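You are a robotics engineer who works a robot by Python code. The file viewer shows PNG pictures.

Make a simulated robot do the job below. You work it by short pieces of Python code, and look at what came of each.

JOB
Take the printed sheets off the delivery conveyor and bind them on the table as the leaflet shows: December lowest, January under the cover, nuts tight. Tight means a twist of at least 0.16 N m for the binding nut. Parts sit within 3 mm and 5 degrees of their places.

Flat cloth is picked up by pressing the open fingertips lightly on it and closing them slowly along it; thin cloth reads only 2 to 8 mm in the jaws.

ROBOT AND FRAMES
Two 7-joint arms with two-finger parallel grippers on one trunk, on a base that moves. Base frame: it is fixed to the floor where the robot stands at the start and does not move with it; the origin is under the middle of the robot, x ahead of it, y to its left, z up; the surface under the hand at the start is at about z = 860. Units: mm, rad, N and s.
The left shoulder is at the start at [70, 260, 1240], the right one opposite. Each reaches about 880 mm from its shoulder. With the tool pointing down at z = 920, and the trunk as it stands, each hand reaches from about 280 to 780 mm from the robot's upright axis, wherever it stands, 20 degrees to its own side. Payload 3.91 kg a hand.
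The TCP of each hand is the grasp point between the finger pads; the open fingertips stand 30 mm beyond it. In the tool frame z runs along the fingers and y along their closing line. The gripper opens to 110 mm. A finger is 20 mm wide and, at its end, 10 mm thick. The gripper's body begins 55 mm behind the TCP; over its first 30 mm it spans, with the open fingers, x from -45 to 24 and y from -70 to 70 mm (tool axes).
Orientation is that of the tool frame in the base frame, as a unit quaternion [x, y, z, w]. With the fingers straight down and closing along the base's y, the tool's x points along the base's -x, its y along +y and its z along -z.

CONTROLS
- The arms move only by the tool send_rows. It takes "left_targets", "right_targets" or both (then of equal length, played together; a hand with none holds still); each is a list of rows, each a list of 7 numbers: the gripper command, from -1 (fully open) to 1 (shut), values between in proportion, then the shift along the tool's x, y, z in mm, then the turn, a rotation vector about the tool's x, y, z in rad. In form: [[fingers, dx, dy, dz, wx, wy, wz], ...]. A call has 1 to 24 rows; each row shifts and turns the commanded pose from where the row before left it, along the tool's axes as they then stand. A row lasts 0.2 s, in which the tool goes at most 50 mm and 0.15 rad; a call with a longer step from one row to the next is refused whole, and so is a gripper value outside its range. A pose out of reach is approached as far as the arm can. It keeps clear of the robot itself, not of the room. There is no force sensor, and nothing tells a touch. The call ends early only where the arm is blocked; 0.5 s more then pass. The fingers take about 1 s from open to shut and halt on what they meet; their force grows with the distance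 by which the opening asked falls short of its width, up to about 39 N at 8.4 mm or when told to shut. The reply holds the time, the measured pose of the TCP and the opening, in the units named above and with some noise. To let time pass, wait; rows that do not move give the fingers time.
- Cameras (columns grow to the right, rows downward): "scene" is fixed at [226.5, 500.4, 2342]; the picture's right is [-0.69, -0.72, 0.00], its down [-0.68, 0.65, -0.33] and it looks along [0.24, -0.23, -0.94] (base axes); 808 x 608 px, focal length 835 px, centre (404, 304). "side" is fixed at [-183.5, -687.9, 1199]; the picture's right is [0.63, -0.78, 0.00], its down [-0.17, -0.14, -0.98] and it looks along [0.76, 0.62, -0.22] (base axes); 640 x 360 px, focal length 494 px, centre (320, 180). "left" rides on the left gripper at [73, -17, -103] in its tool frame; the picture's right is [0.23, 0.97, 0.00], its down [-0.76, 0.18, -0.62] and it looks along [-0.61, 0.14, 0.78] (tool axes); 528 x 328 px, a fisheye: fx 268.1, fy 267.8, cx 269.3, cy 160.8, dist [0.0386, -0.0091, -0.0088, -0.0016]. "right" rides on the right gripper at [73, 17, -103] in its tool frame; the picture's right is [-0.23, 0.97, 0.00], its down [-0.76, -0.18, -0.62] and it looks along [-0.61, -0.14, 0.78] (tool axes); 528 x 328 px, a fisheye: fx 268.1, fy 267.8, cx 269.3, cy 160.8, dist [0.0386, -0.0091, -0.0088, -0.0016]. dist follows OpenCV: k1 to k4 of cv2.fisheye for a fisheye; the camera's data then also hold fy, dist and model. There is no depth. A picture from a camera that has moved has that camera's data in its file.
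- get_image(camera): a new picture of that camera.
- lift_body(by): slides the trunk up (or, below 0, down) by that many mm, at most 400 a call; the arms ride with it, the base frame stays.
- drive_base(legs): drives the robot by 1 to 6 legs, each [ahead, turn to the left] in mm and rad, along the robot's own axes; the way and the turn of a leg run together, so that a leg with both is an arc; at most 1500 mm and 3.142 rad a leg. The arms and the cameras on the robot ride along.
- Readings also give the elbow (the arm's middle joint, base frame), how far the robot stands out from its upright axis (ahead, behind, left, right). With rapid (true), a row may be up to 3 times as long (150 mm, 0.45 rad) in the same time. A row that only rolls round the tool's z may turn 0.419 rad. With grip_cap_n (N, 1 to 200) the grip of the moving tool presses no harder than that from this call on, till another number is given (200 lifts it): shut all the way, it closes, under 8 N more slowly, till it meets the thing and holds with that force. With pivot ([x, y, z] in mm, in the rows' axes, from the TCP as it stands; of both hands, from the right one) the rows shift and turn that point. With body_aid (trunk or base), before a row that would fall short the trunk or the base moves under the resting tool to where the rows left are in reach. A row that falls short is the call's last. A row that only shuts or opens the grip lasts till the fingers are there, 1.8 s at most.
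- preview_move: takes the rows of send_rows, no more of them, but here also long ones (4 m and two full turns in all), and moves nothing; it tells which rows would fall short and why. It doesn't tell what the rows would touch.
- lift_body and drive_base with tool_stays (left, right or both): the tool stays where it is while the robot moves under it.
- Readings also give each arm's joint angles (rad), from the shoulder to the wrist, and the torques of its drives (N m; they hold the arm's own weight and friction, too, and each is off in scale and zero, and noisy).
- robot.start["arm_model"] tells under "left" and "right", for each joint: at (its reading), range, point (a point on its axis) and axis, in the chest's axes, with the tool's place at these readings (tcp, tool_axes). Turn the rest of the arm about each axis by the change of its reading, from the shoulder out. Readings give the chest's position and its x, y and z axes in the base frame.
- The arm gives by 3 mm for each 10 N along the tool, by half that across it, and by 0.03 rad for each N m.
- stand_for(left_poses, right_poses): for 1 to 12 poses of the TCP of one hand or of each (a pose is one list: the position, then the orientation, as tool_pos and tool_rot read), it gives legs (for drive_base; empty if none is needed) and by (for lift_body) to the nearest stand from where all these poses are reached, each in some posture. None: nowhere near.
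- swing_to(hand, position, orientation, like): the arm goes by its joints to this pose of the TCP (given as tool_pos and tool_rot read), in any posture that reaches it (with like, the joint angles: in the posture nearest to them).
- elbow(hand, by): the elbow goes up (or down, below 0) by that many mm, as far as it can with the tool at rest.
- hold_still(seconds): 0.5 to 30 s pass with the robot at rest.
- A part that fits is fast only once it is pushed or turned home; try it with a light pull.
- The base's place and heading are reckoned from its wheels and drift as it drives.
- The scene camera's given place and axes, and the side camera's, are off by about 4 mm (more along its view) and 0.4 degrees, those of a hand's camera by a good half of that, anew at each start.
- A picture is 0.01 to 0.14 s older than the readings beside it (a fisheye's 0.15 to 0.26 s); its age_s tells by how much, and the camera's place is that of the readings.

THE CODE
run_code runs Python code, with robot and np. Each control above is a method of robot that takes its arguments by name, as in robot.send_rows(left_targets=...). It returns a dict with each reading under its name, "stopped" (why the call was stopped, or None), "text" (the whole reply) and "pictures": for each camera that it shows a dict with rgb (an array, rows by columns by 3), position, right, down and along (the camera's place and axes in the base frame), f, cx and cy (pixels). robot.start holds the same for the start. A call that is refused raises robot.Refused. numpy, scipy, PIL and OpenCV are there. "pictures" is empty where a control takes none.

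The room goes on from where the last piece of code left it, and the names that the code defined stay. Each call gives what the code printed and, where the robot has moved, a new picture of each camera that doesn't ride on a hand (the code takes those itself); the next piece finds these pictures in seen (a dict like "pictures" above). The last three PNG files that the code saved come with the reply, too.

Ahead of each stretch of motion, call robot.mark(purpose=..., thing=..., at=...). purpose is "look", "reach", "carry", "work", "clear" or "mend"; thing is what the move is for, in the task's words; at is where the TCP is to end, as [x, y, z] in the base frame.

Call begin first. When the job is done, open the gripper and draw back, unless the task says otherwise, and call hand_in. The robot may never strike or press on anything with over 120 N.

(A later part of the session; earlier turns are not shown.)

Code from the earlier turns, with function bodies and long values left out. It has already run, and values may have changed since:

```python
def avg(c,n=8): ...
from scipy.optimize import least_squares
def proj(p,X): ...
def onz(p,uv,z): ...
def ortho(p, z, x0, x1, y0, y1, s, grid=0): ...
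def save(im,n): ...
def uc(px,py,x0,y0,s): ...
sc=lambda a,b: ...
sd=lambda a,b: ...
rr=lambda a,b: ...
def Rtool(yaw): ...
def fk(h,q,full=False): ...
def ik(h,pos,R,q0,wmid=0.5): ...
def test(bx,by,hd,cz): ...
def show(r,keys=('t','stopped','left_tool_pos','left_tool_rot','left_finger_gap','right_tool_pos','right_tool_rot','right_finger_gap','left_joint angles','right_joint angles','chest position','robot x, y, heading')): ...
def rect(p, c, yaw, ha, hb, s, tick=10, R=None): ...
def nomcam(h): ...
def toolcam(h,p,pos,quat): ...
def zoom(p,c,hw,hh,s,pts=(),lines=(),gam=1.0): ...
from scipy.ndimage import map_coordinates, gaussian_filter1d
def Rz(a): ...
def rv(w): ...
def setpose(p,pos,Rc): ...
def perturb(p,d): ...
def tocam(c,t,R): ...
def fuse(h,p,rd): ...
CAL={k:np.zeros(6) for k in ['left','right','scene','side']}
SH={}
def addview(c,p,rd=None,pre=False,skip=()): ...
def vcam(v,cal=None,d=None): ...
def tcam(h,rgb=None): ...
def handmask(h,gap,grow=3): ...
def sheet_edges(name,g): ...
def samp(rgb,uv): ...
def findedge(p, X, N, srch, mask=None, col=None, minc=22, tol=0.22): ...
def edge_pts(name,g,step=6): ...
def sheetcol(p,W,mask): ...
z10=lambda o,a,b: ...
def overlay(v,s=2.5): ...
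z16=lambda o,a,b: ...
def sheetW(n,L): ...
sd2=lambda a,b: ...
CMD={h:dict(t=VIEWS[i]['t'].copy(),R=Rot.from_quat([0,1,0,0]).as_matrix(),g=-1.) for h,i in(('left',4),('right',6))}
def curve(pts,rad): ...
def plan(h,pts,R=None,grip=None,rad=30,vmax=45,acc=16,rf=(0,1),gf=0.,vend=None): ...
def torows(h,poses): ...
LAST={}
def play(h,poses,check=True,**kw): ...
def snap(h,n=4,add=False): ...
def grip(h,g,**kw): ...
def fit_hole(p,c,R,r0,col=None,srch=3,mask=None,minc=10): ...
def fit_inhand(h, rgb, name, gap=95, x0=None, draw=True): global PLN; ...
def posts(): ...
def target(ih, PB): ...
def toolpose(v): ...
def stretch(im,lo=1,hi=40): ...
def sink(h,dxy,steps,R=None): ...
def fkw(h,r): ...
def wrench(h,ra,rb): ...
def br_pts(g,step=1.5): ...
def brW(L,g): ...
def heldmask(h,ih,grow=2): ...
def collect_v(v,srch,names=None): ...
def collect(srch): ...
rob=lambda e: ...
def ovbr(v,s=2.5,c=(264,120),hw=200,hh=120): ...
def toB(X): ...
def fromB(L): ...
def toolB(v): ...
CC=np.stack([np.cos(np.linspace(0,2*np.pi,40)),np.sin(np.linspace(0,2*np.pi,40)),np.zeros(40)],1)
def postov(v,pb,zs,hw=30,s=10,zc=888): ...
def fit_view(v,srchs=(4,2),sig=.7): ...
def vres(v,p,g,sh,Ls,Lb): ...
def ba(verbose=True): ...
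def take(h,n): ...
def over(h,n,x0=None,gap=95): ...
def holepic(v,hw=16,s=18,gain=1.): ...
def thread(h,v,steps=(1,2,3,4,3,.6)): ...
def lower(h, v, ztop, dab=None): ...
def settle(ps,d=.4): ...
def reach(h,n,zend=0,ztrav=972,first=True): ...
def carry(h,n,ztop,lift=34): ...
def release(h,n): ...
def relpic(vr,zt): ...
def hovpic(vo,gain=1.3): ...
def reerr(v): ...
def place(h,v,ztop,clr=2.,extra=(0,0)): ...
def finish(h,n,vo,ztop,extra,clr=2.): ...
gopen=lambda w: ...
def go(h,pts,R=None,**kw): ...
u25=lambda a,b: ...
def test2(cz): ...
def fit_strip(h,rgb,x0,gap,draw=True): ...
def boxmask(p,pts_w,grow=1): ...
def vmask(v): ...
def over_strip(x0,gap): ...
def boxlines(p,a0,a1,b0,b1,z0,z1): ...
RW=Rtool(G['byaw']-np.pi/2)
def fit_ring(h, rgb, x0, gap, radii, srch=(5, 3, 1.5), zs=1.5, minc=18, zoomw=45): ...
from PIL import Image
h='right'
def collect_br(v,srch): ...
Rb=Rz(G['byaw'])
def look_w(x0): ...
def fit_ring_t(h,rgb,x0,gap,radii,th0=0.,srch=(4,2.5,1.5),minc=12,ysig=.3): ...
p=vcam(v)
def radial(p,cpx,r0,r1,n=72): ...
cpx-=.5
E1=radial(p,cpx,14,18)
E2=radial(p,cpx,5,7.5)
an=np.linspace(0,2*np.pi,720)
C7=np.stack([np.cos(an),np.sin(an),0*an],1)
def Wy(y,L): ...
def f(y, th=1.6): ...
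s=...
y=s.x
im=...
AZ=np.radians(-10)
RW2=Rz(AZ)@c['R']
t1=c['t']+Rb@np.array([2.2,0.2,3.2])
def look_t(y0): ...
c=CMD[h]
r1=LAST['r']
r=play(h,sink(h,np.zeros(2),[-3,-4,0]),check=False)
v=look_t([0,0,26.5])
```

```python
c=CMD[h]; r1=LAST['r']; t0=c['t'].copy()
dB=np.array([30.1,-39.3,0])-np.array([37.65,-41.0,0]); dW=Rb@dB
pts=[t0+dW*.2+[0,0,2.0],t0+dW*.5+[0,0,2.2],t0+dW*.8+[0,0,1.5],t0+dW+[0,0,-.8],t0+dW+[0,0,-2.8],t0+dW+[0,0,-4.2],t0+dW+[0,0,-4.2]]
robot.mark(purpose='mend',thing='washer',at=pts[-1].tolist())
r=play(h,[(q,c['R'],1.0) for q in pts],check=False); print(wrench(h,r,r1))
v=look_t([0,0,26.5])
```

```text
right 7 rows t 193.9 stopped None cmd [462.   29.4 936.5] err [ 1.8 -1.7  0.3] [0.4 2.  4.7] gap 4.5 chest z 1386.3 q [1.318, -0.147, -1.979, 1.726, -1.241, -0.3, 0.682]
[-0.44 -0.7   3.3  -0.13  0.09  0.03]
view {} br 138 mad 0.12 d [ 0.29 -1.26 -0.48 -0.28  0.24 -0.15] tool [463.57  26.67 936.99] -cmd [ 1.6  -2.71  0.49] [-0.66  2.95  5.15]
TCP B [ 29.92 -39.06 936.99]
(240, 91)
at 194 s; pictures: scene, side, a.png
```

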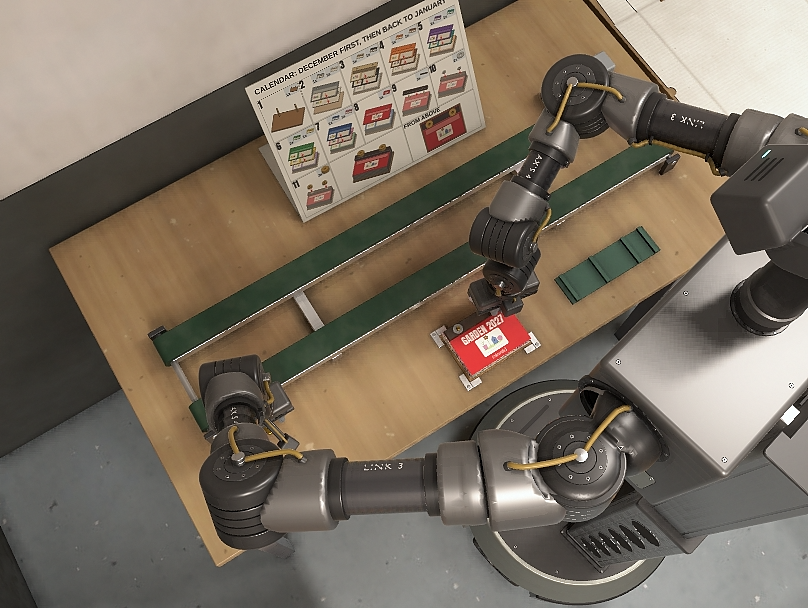

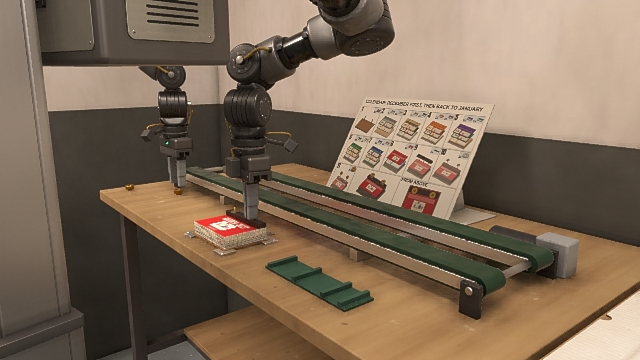

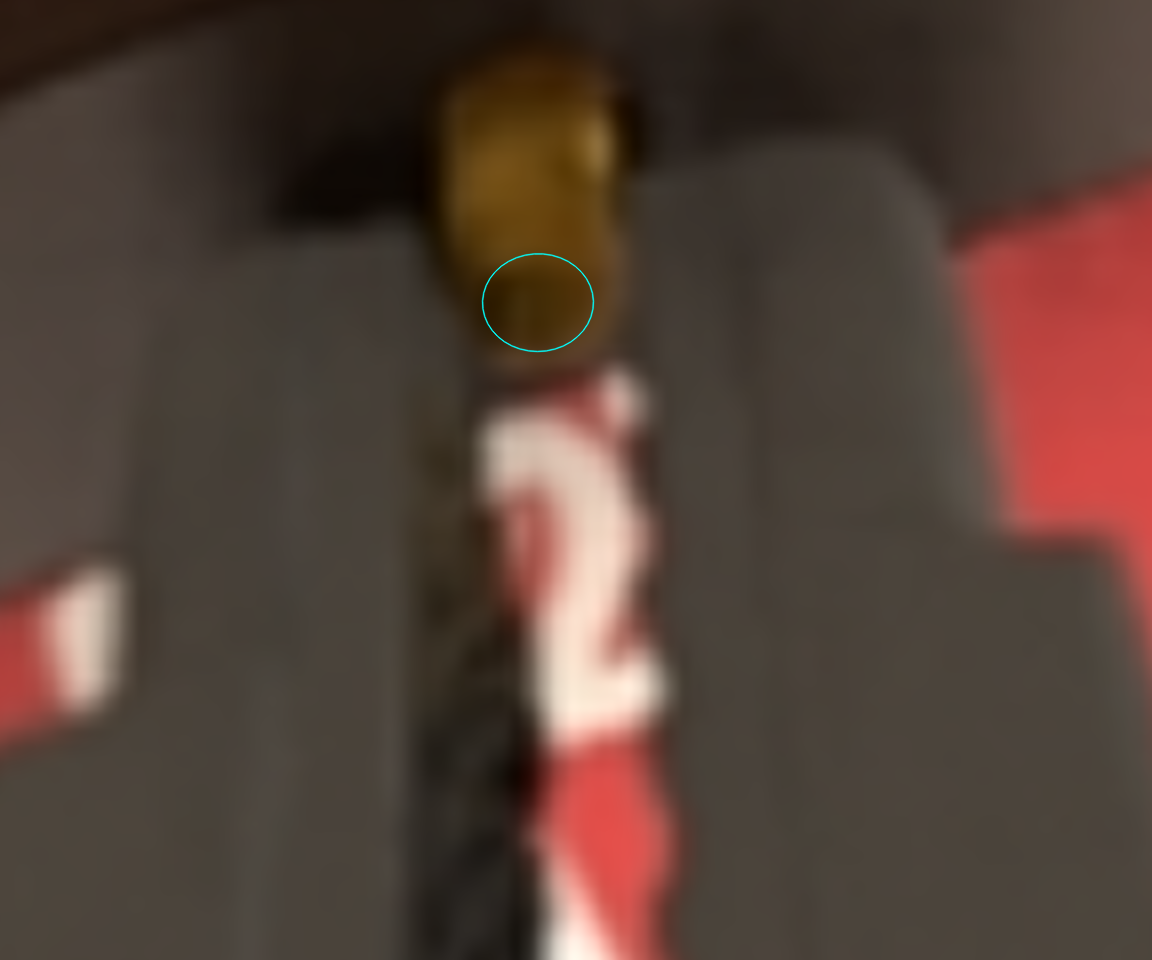

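```python
Image.fromarray(np.clip(v['rgb'],0,255).astype(np.uint8)).resize((1584,984),Image.BICUBIC).save('r.png')
sc=perturb(avg('scene',8),CAL['scene']); sd=perturb(avg('side',8),CAL['side'])
save(zoom(sc,(470,320),150,110,5)[0],'a.png'); save(zoom(sd,(260,235),150,75,5)[0],'b.png')
```

```text
at 194 s; pictures: r.png, a.png, b.png
```

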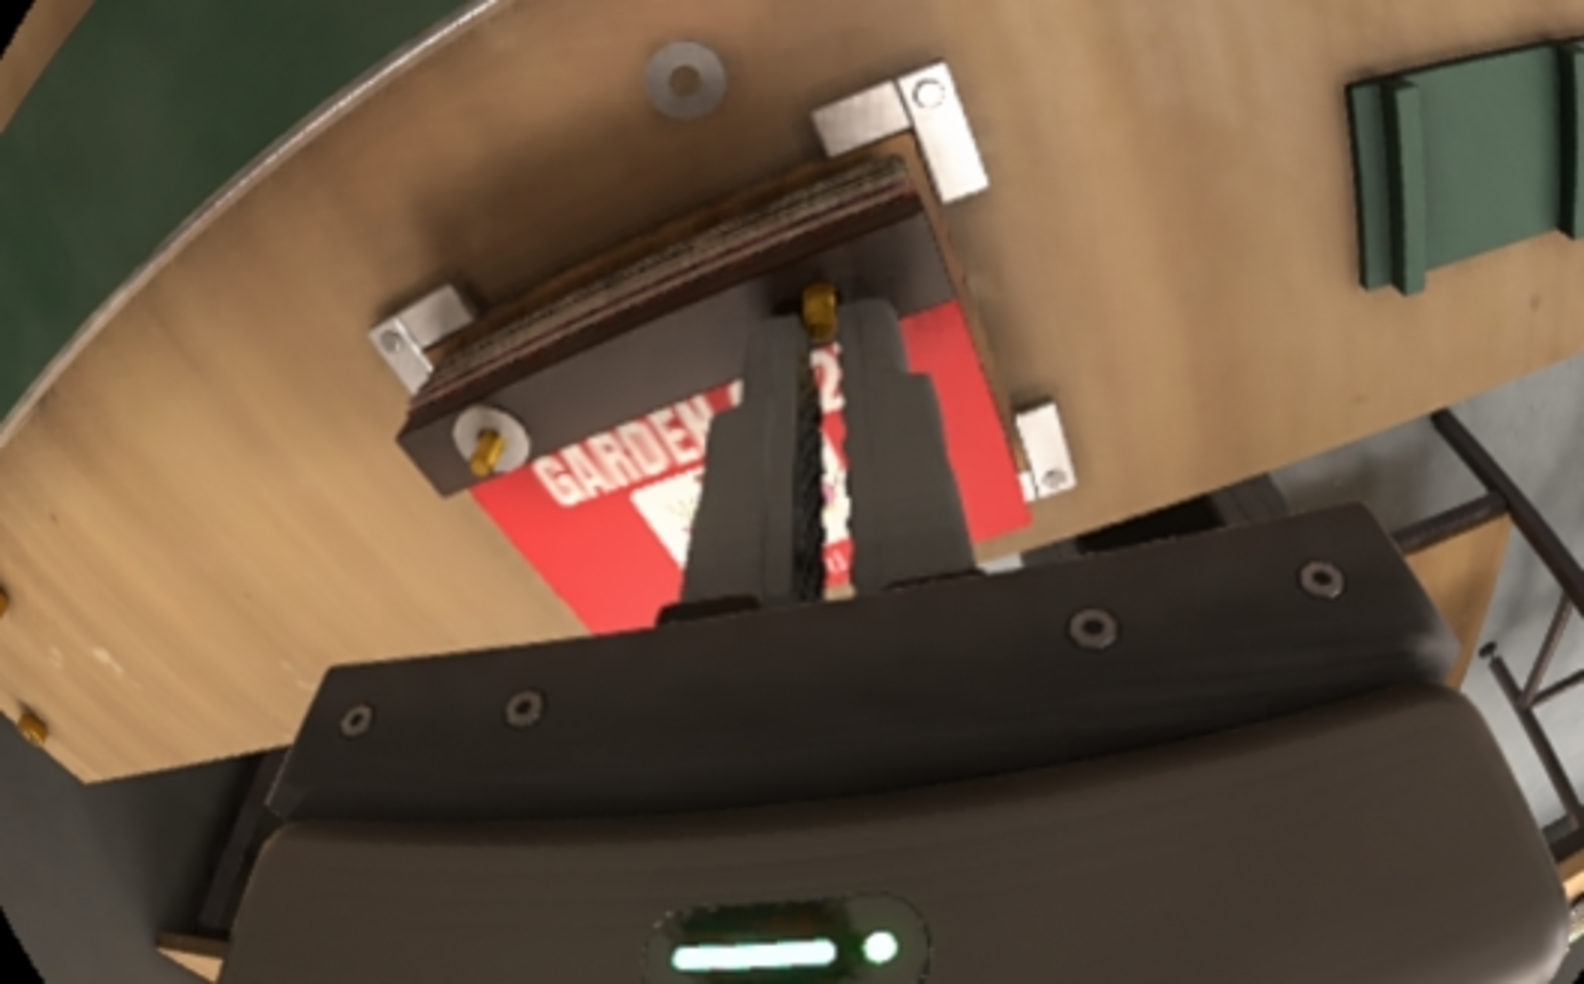

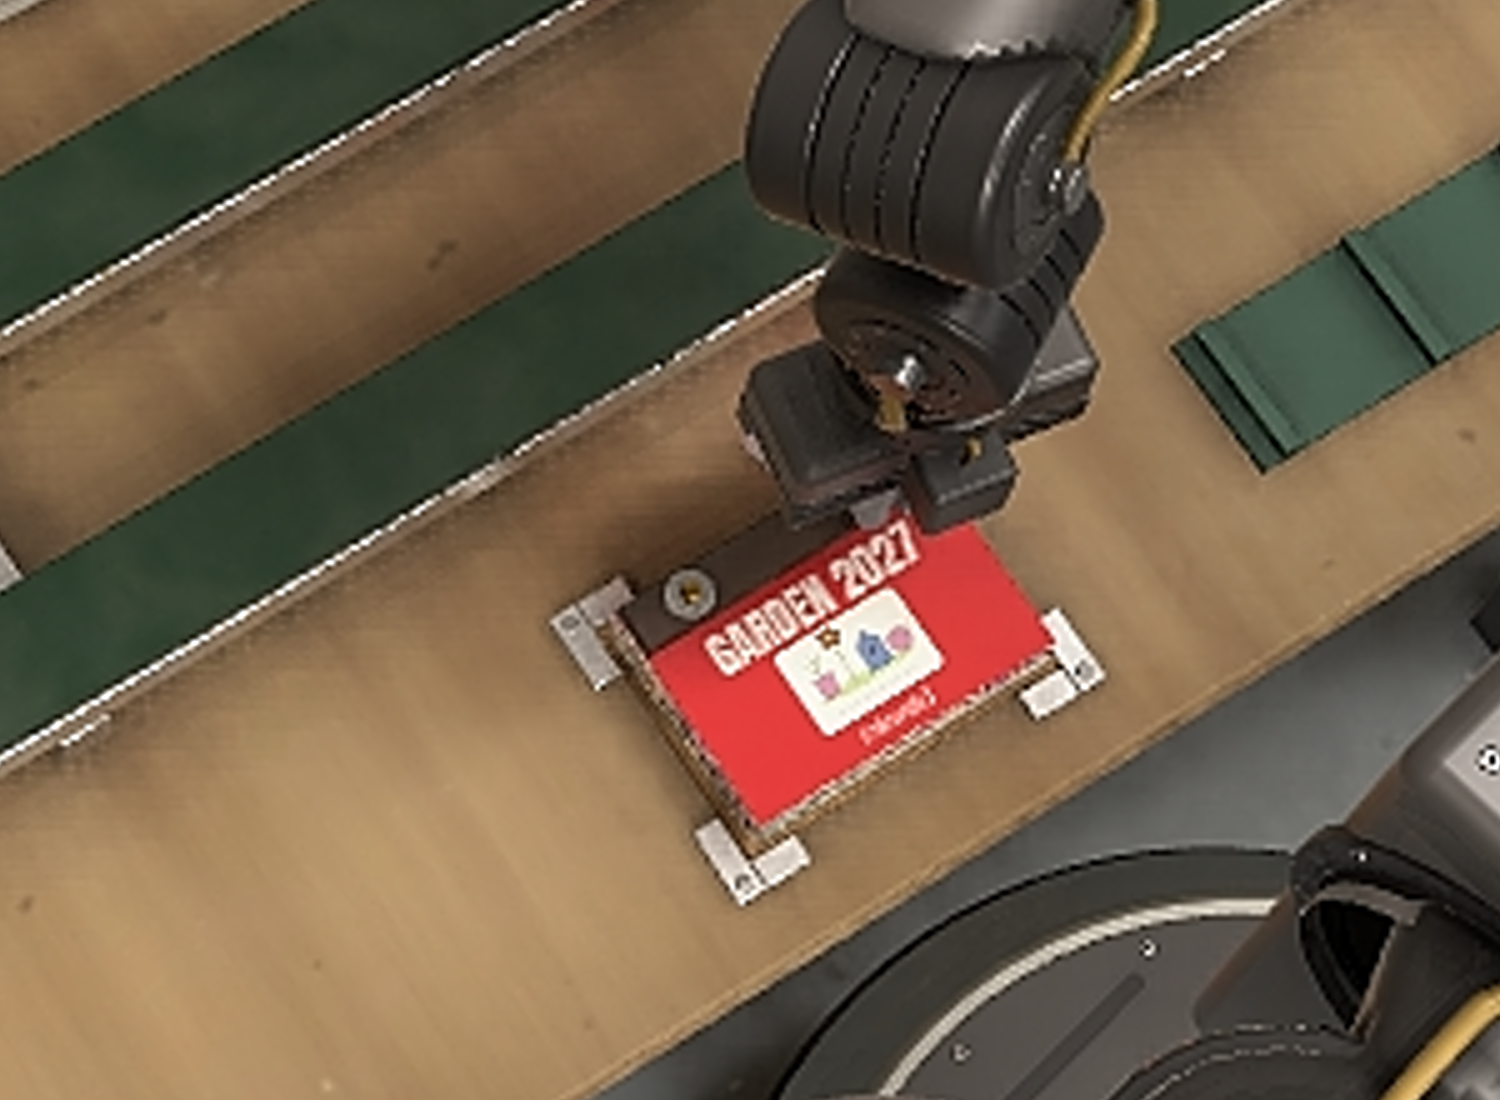

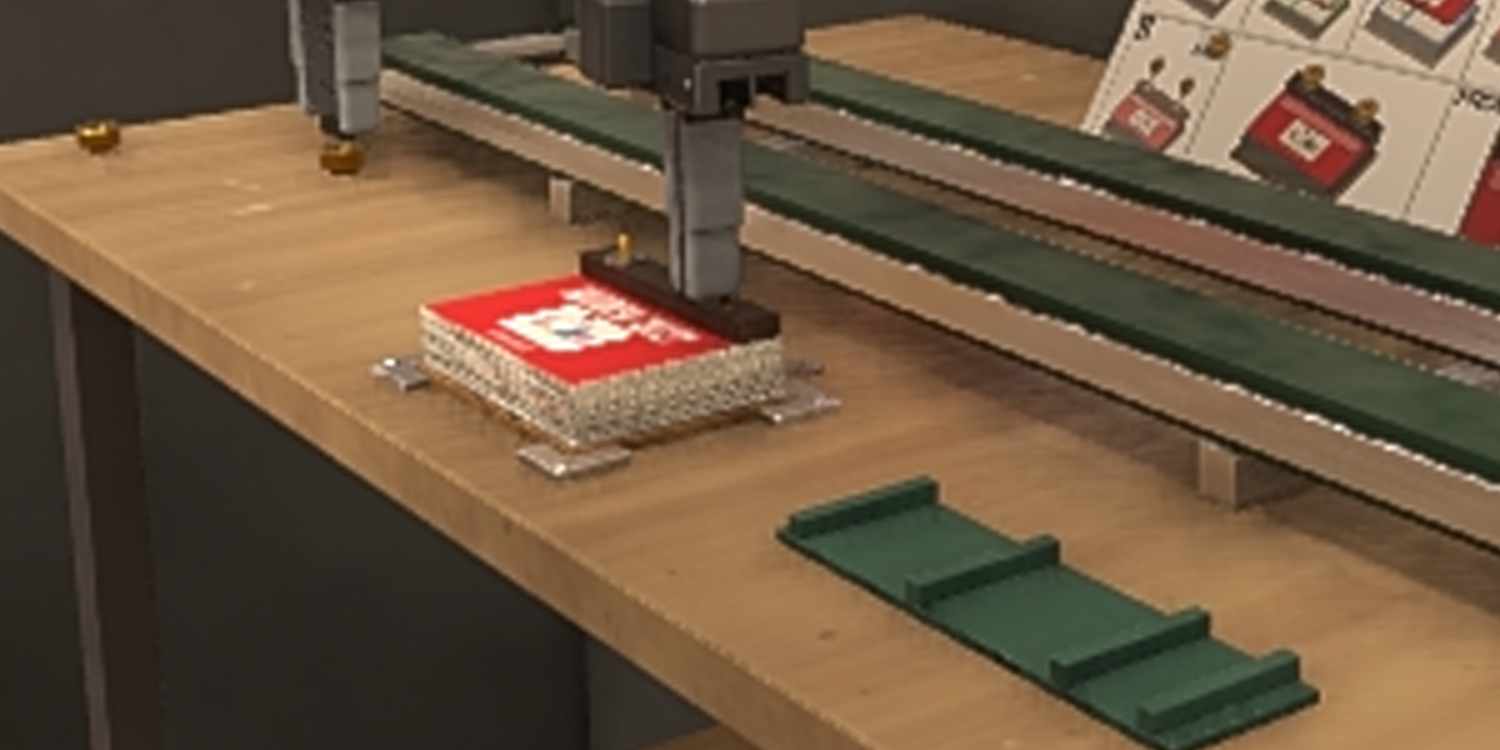

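```python
p=vcam(v)
t,R=toolpose(v)
X0=onz(p,np.array([686/3-.33,80/3-.33]),859.0); print(X0,toB(X0))
x=fit_ring(h,v['rgb'],R.T@(X0-t),0,[(9.1,-1),(3.5,1)],zs=5,minc=10); X=t+R@x; print(toB(X)); save(LAST['im'],'a.png')
for uv in [(495,2),(300,130),(100,330)]:
    print([toB(onz(p,np.array(uv)/3,z)).round(1) for z in(900,910)])
print(LAST['r']['text'])
```

```text
[516.37  26.88 859.  ] [ 81.55 -28.03 859.  ]
ring [ 48.79 -20.64  81.03] n 84 edge {0: -0.07, 1: -0.05}
[ 81.27 -27.04 855.81]
[array([113.5, -13.4, 900. ]), array([112.6, -17.1, 910. ])]
[array([114.6,  34.1, 900. ]), array([113.6,  27. , 910. ])]
[array([111.3, 122.2, 900. ]), array([110.5, 108.8, 910. ])]
t: 193.9
left_tool_pos: [595.2, 468.2, 918.6]
left_tool_rot: [0.101, 0.995, -0.001, -0.001]
left_finger_gap: 43.9
left_joint angles: [1.442, 0.916, -2.169, 1.489, -0.866, -0.024, 1.953]
left_joint torques: [18.33, 2.45, 6.16, -0.54, 0.05, -0.01, -0.04]
left_elbow: [434.5, 546.0, 1337.9]
right_tool_pos: [463.8, 27.7, 936.8]
right_tool_rot: [0.982, -0.187, -0.001, 0.0]
right_finger_gap: 4.5
right_joint angles: [1.318, -0.147, -1.979, 1.726, -1.241, -0.3, 0.682]
right_joint torques: [16.22, -1.52, 6.19, 1.91, -0.06, -0.17, 0.04]
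right_elbow: [544.5, -177.0, 1282.4]
right joints allow a turn about the tool's z of: [2.269, -3.84]
trunk travel left (down, up): [-900.0, 40.0]
robot x, y, heading: [118.7, 2.8, 0.002]
stands out: [533.0, 284.0, 624.0, 324.0]
chest position: [120.6, -0.6, 1386.3]
chest axes: [[1.0, 0.0014, -0.0002], [-0.0014, 1.0, -0.0002], [0.0002, 0.0002, 1.0]]
at 194 s; pictures: a.png
```

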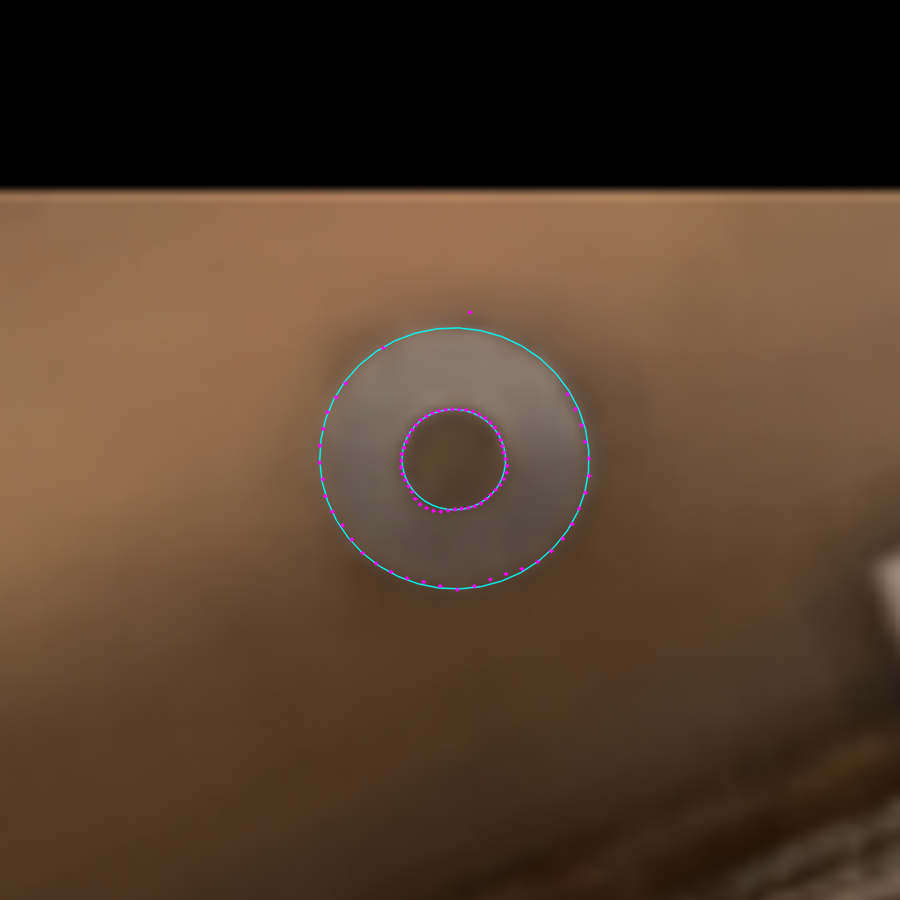

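```python
c=CMD[h]
tgt=fromB([81.6,-27.8,896.0])-np.array([1.8,-2.4,0])
robot.mark(purpose='mend',thing='washer',at=(tgt-[0,0,7]).tolist())
r=grip(h,gopen(27),grip_cap_n=200)
p1=c['t'].copy(); p1[2]=953; p2=tgt.copy(); p2[2]=953
r=go(h,[p1,p2,tgt],RW,rad=14,settle=True,rf=(.1,.7))
v=snap(h,6); v['usebr']=True; v['skip']=set(SH); v['held']=[]
t,R=fit_view(v,srchs=(5,3,2),sig=1.5); print(toB(t))
x=fit_ring(h,v['rgb'],[0,0,37],v['gap'],[(9.0,-1),(3.4,1)],srch=(7,4,2,1.5),minc=10); print(toB(t+R@x))
save(LAST['im'],'a.png')
Image.fromarray(np.clip(v['rgb'],0,255).astype(np.uint8)).resize((1056,656),Image.BICUBIC).save('r.png')
```

```text
right 1 rows t 194.7 stopped None cmd [462.   29.4 936.5] err [ 1.9 -1.4  0.2] [0.4 2.  4.7] gap 26.4 chest z 1386.3 q [1.318, -0.147, -1.979, 1.724, -1.241, -0.3, 0.681]
right 8 rows t 196.5 stopped None cmd [514.7  29.5 896. ] err [ 2.  -0.4  0.5] [ 0.4  4.  -1.7] gap 26.4 chest z 1392.0 q [1.279, -0.148, -2.058, 1.457, -1.1, -0.236, 0.26]
view {} br 74 mad 0.08 d [ 1.56 -1.04  2.24 -0.02  0.02 -0.06] tool [517.39  27.86 898.55] -cmd [ 2.73 -1.64  2.55] [-0.01  3.42 -2.77]
[ 82.36 -26.87 898.55]
ring [ 0.51  1.08 38.8 ] n 96 edge {0: -0.17, 1: 0.14}
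[ 82.73 -27.97 859.76]
at 196 s; pictures: scene, side, a.png, r.png
```

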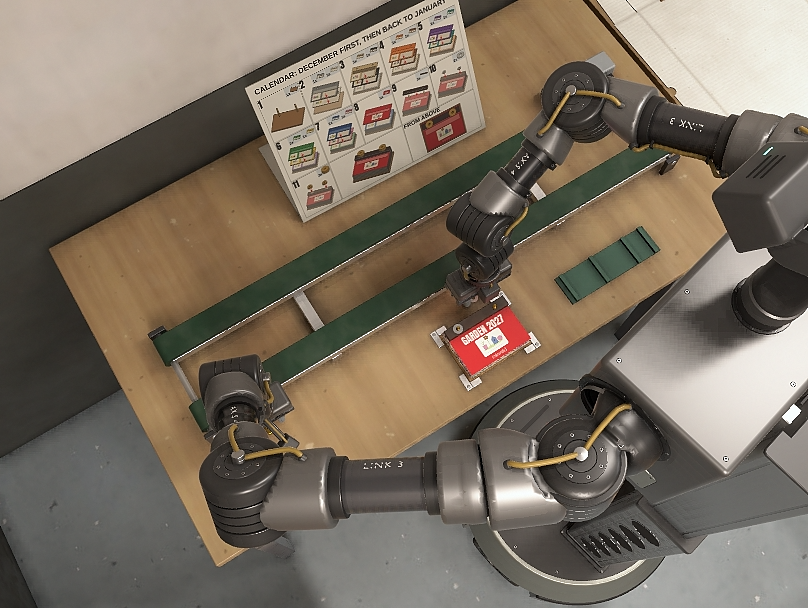

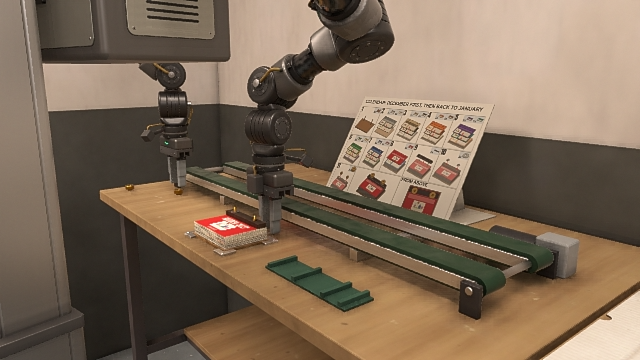

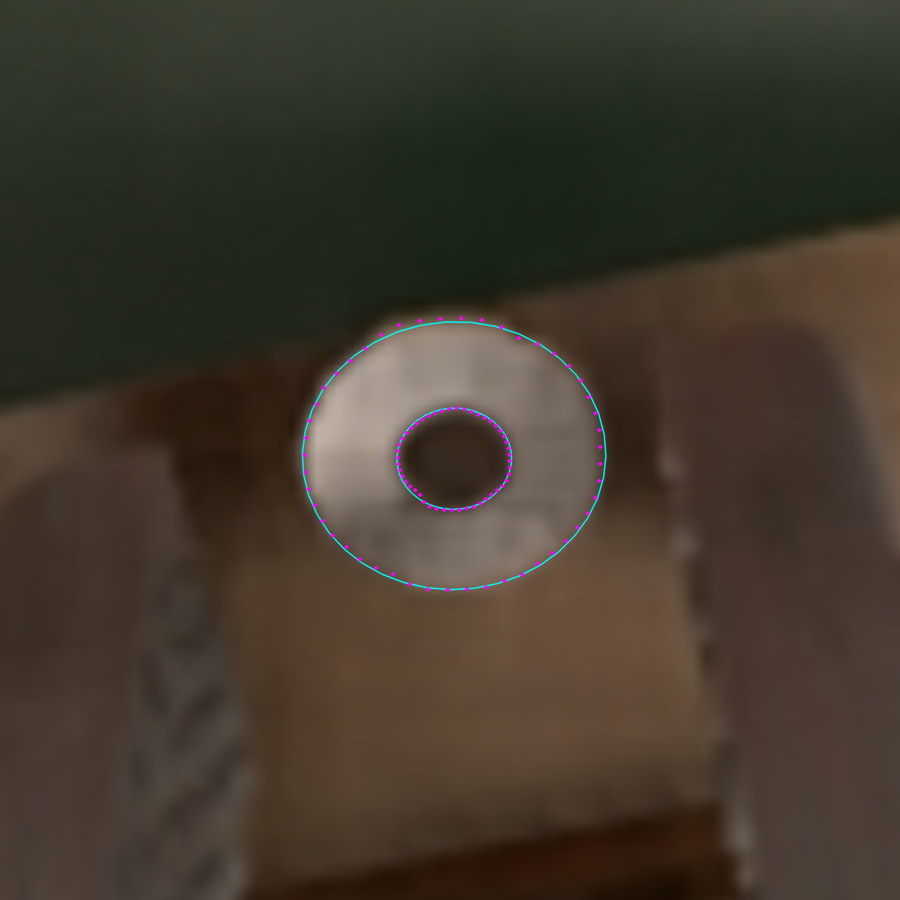

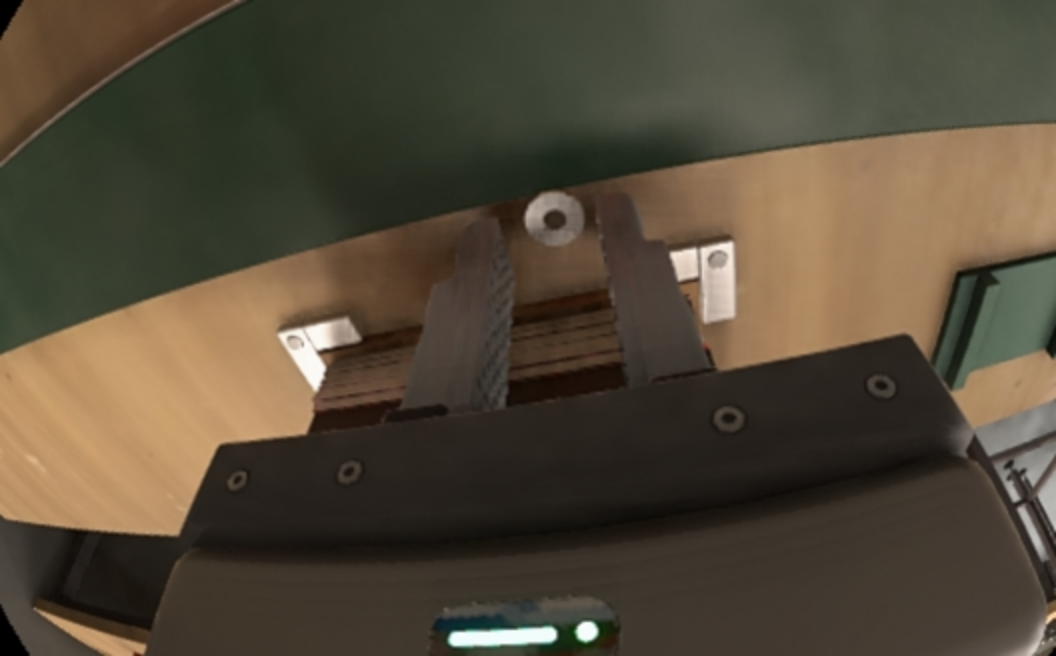

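```python
c=CMD[h]; r0=LAST['r']
d=(c['R']@np.array([0,0.9,0]))[:2]
r=play(h,sink(h,d,[3.5,3,2,0]),check=False); print(wrench(h,r,r0))
v=snap(h,6)
x=fit_ring(h,v['rgb'],[0.3,0,30.3],v['gap'],[(9.0,-1),(3.4,1)],minc=10)
save(LAST['im'],'a.png')
```

```text
right 4 rows t 197.4 stopped None cmd [514.5  28.6 887.5] err [ 0.9 -1.   2.8] [ 0.   0.  -3.7] gap 26.4 chest z 1392.2 q [1.267, -0.147, -2.066, 1.445, -1.087, -0.243, 0.248]
[ 0.3  -1.83  6.87  0.52 -0.02 -0.04]
ring [-0.03 -1.07 30.7 ] n 90 edge {0: -0.02, 1: 0.09}
at 197 s; pictures: scene, side, a.png
```

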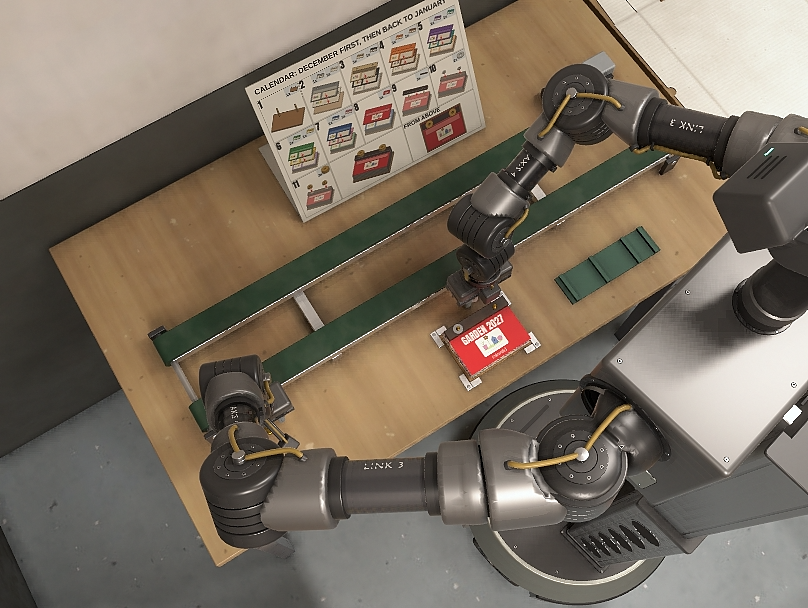

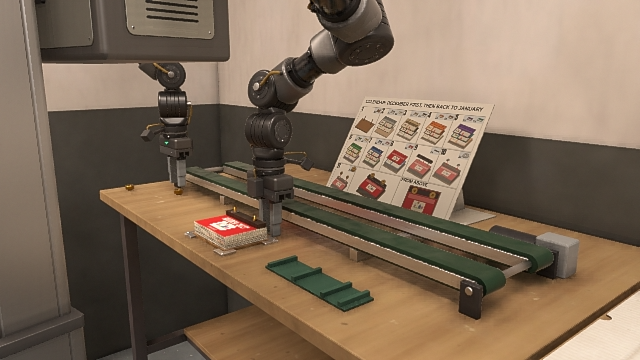

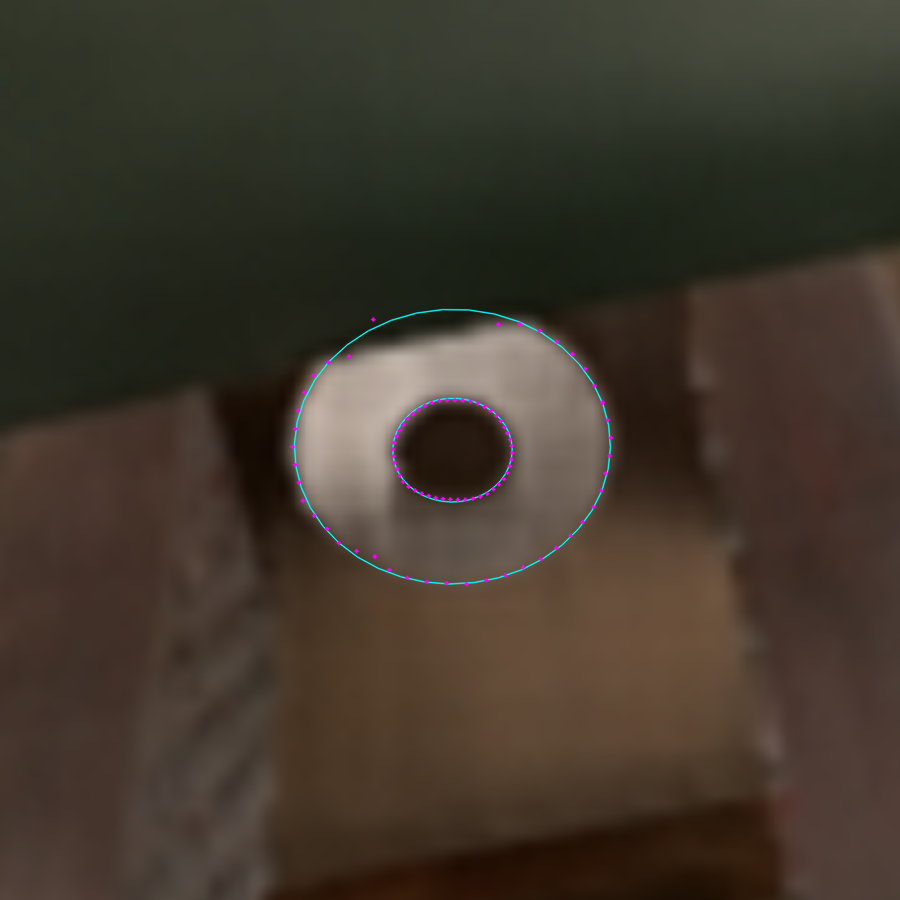

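```python
c=CMD[h]
r=grip(h,1.0,grip_cap_n=7.5); print(wrench(h,r,r0))
v=snap(h,6)
x=fit_ring(h,v['rgb'],[0.,-0.3,30.5],v['gap'],[(9.0,-1),(3.4,1)],minc=10)
save(LAST['im'],'a.png')
```

```text
right 1 rows t 198.3 stopped None cmd [514.5  28.6 887.5] err [ 1.  -0.8  2.8] [-0.2 -2.  -3.7] gap 16.2 chest z 1392.1 q [1.267, -0.147, -2.066, 1.447, -1.089, -0.246, 0.25]
[ 0.74 -0.12  6.16  0.13 -0.04 -0.09]
ring [-0.46 -0.08 30.74] n 52 edge {0: 0.08, 1: 0.12}
at 198 s; pictures: scene, side, a.png
```

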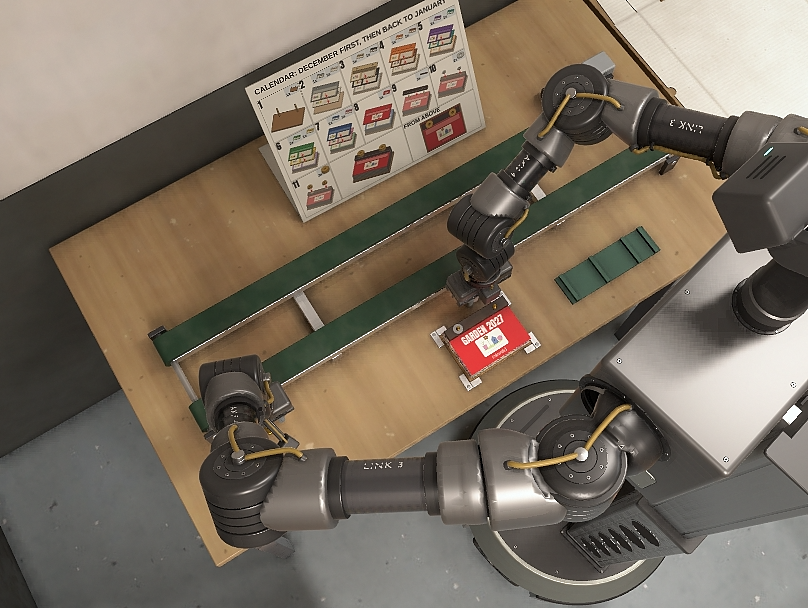

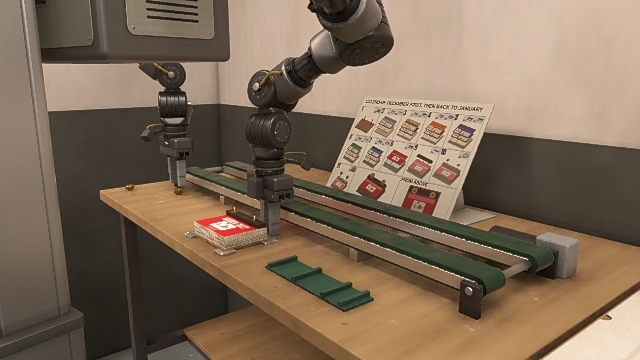

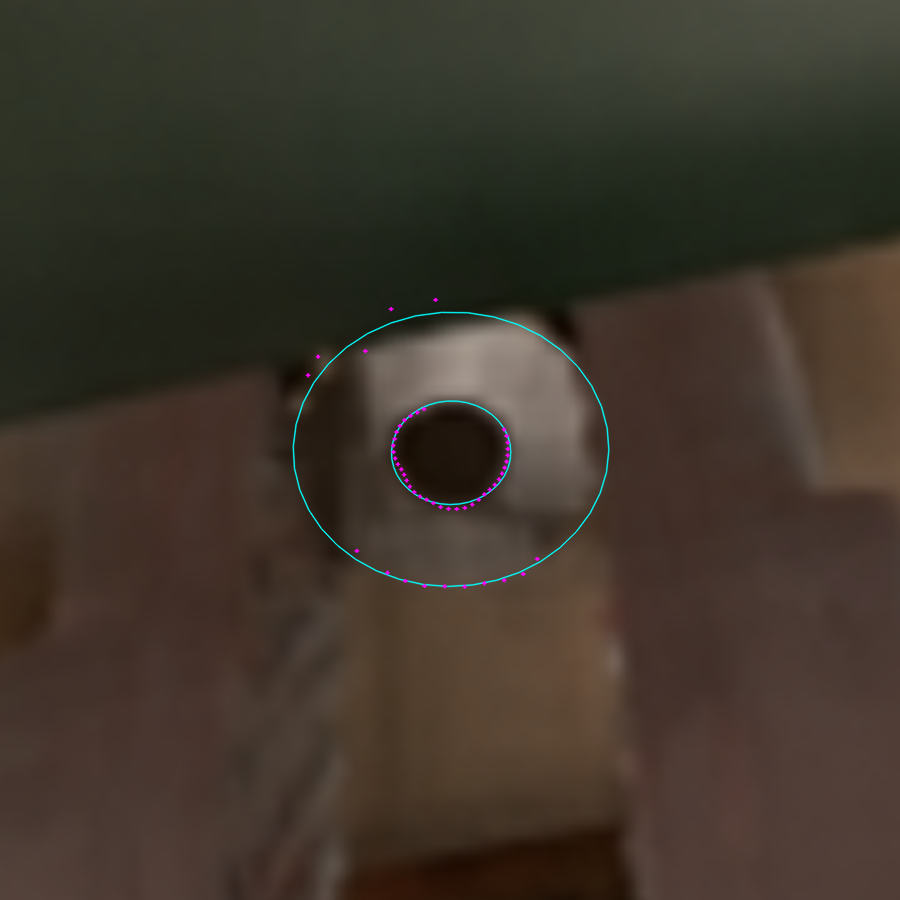

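```python
c=CMD[h]
robot.mark(purpose='mend',thing='washer',at=(c['t']+[0,0,14]).tolist())
r=play(h,sink(h,np.zeros(2),[-2.5,-3.5,-4,-4,0]),check=False); print(wrench(h,r,r0))
v=snap(h,6)
x=fit_ring(h,v['rgb'],[-.4,-0.1,30.5],v['gap'],[(9.0,-1),(3.4,1)],minc=10)
save(LAST['im'],'a.png')
sd=perturb(avg('side',8),CAL['side'])
save(zoom(sd,proj(sd,fromB([81,-28,870])),25,18,18)[0],'b.png')
```

```text
right 5 rows t 199.6 stopped None cmd [514.5  28.6 901.5] err [ 1.3 -0.   0.7] [ 0.   0.  -3.7] gap 16.2 chest z 1390.9 q [1.288, -0.141, -2.049, 1.482, -1.112, -0.241, 0.274]
[ 0.28 -0.15  2.43  0.12  0.06 -0.01]
ring [ 0.04  0.01 29.83] n 71 edge {0: 0.2, 1: 0.02}
at 200 s; pictures: scene, side, a.png, b.png
```

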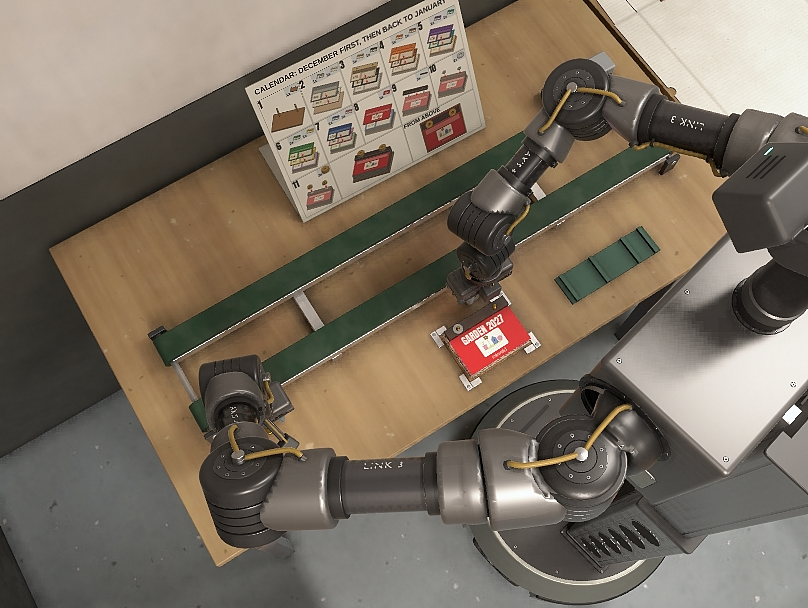

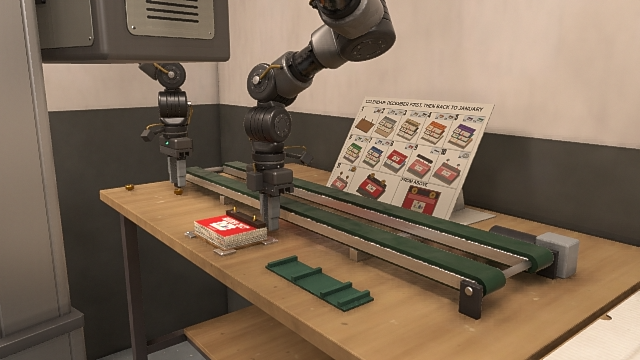

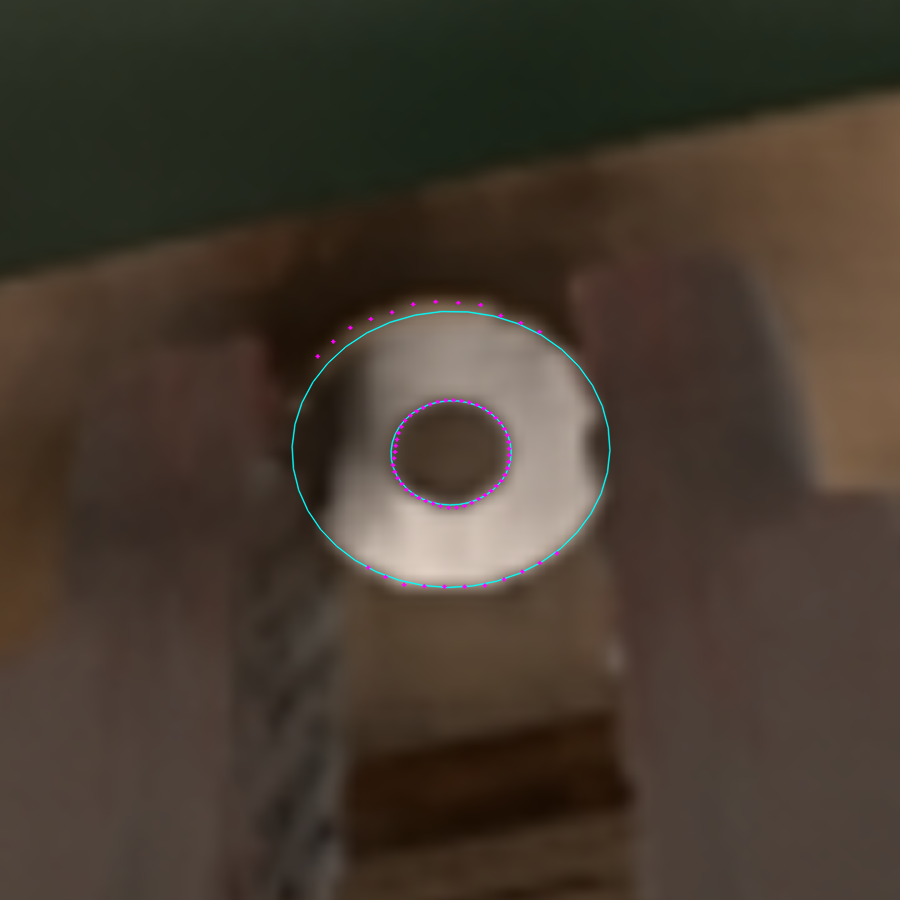

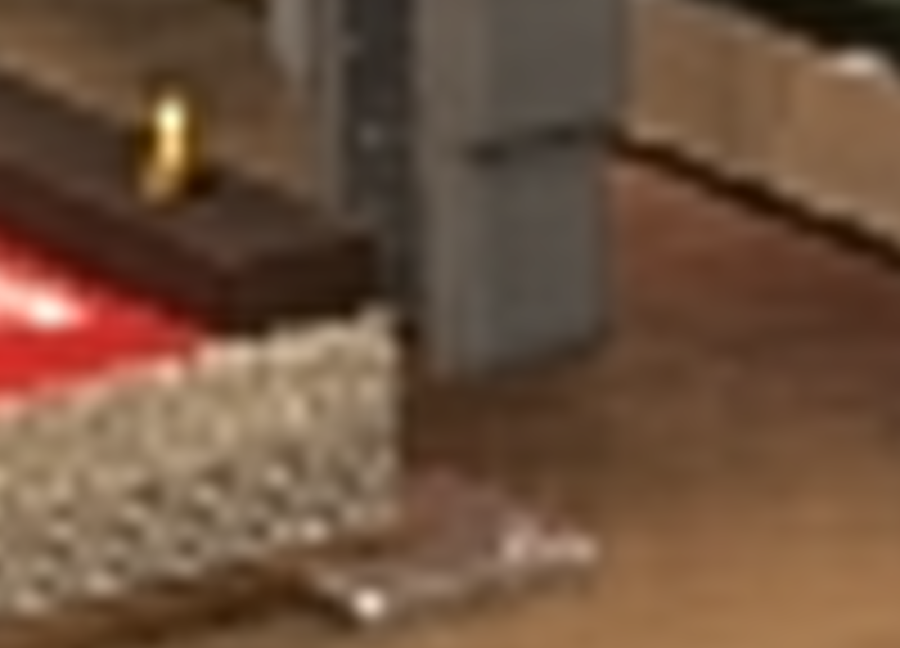

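```python
c=CMD[h]
xw4=np.array([-.2,-0.05,30.3])
PT=np.array([[35.8,40.0],[36.3,-40.2]])
tgt=fromB([36.1,-40.2,943.0])-np.array([1.5,-1.9,0]); tgt[:2]-=(c['R']@xw4)[:2]
robot.mark(purpose='mend',thing='washer',at=[tgt[0],tgt[1],931.])
p1=c['t'].copy(); p1[2]=953; p2=tgt.copy(); p2[2]=953
r=go(h,[p1,p2,tgt],rad=10,vmax=25,acc=8,settle=True)
def look_w(x0):
    v=snap(h,8); v['usebr']=True; v['skip']=set(SH); v['held']=[]
    x=fit_ring(h,v['rgb'],x0,v['gap'],[(9.0,-1),(3.4,1)],zs=.5,minc=12); im=LAST['im']
    t,R=fit_view(v,srchs=(5,3,2),sig=1.5); print('washer B',toB(t+R@x0),toB(t+R@x))
    p=vcam(v)
    a=zoom(p,proj(p,t+R@x0),22,22,20,lines=[proj(p,fromB(CC*1.9+[*PT[1],908.8])),proj(p,t+(CC*3.4+x0)@R.T),proj(p,t+(CC*9+x0)@R.T)])[0]
    b=zoom(p,proj(p,t+R@x0),22,22,20)[0]
    save(np.hstack([a,b]),'a.png')
    return v,x
v,x=look_w(xw4)
```

```text
right 10 rows t 202.1 stopped None cmd [468.1  26.1 943. ] err [ 1.7 -0.6  1.6] [ 0.   0.  -3.7] gap 16.2 chest z 1390.9 q [1.342, -0.143, -1.998, 1.73, -1.215, -0.284, 0.511]
ring [-0.21 -0.11 30.37] n 62 edge {0: -0.05, 1: 0.26}
view {} br 96 mad 0.11 d [-0.52 -1.19 -0.53 -0.12  0.07  0.17] tool [469.35  24.84 943.79] -cmd [ 1.28 -1.26  0.79] [-0.37 -2.04 -2.33]
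washer B [ 35.82 -39.62 913.49] [ 35.81 -39.57 913.43]
at 202 s; pictures: scene, side, a.png
```

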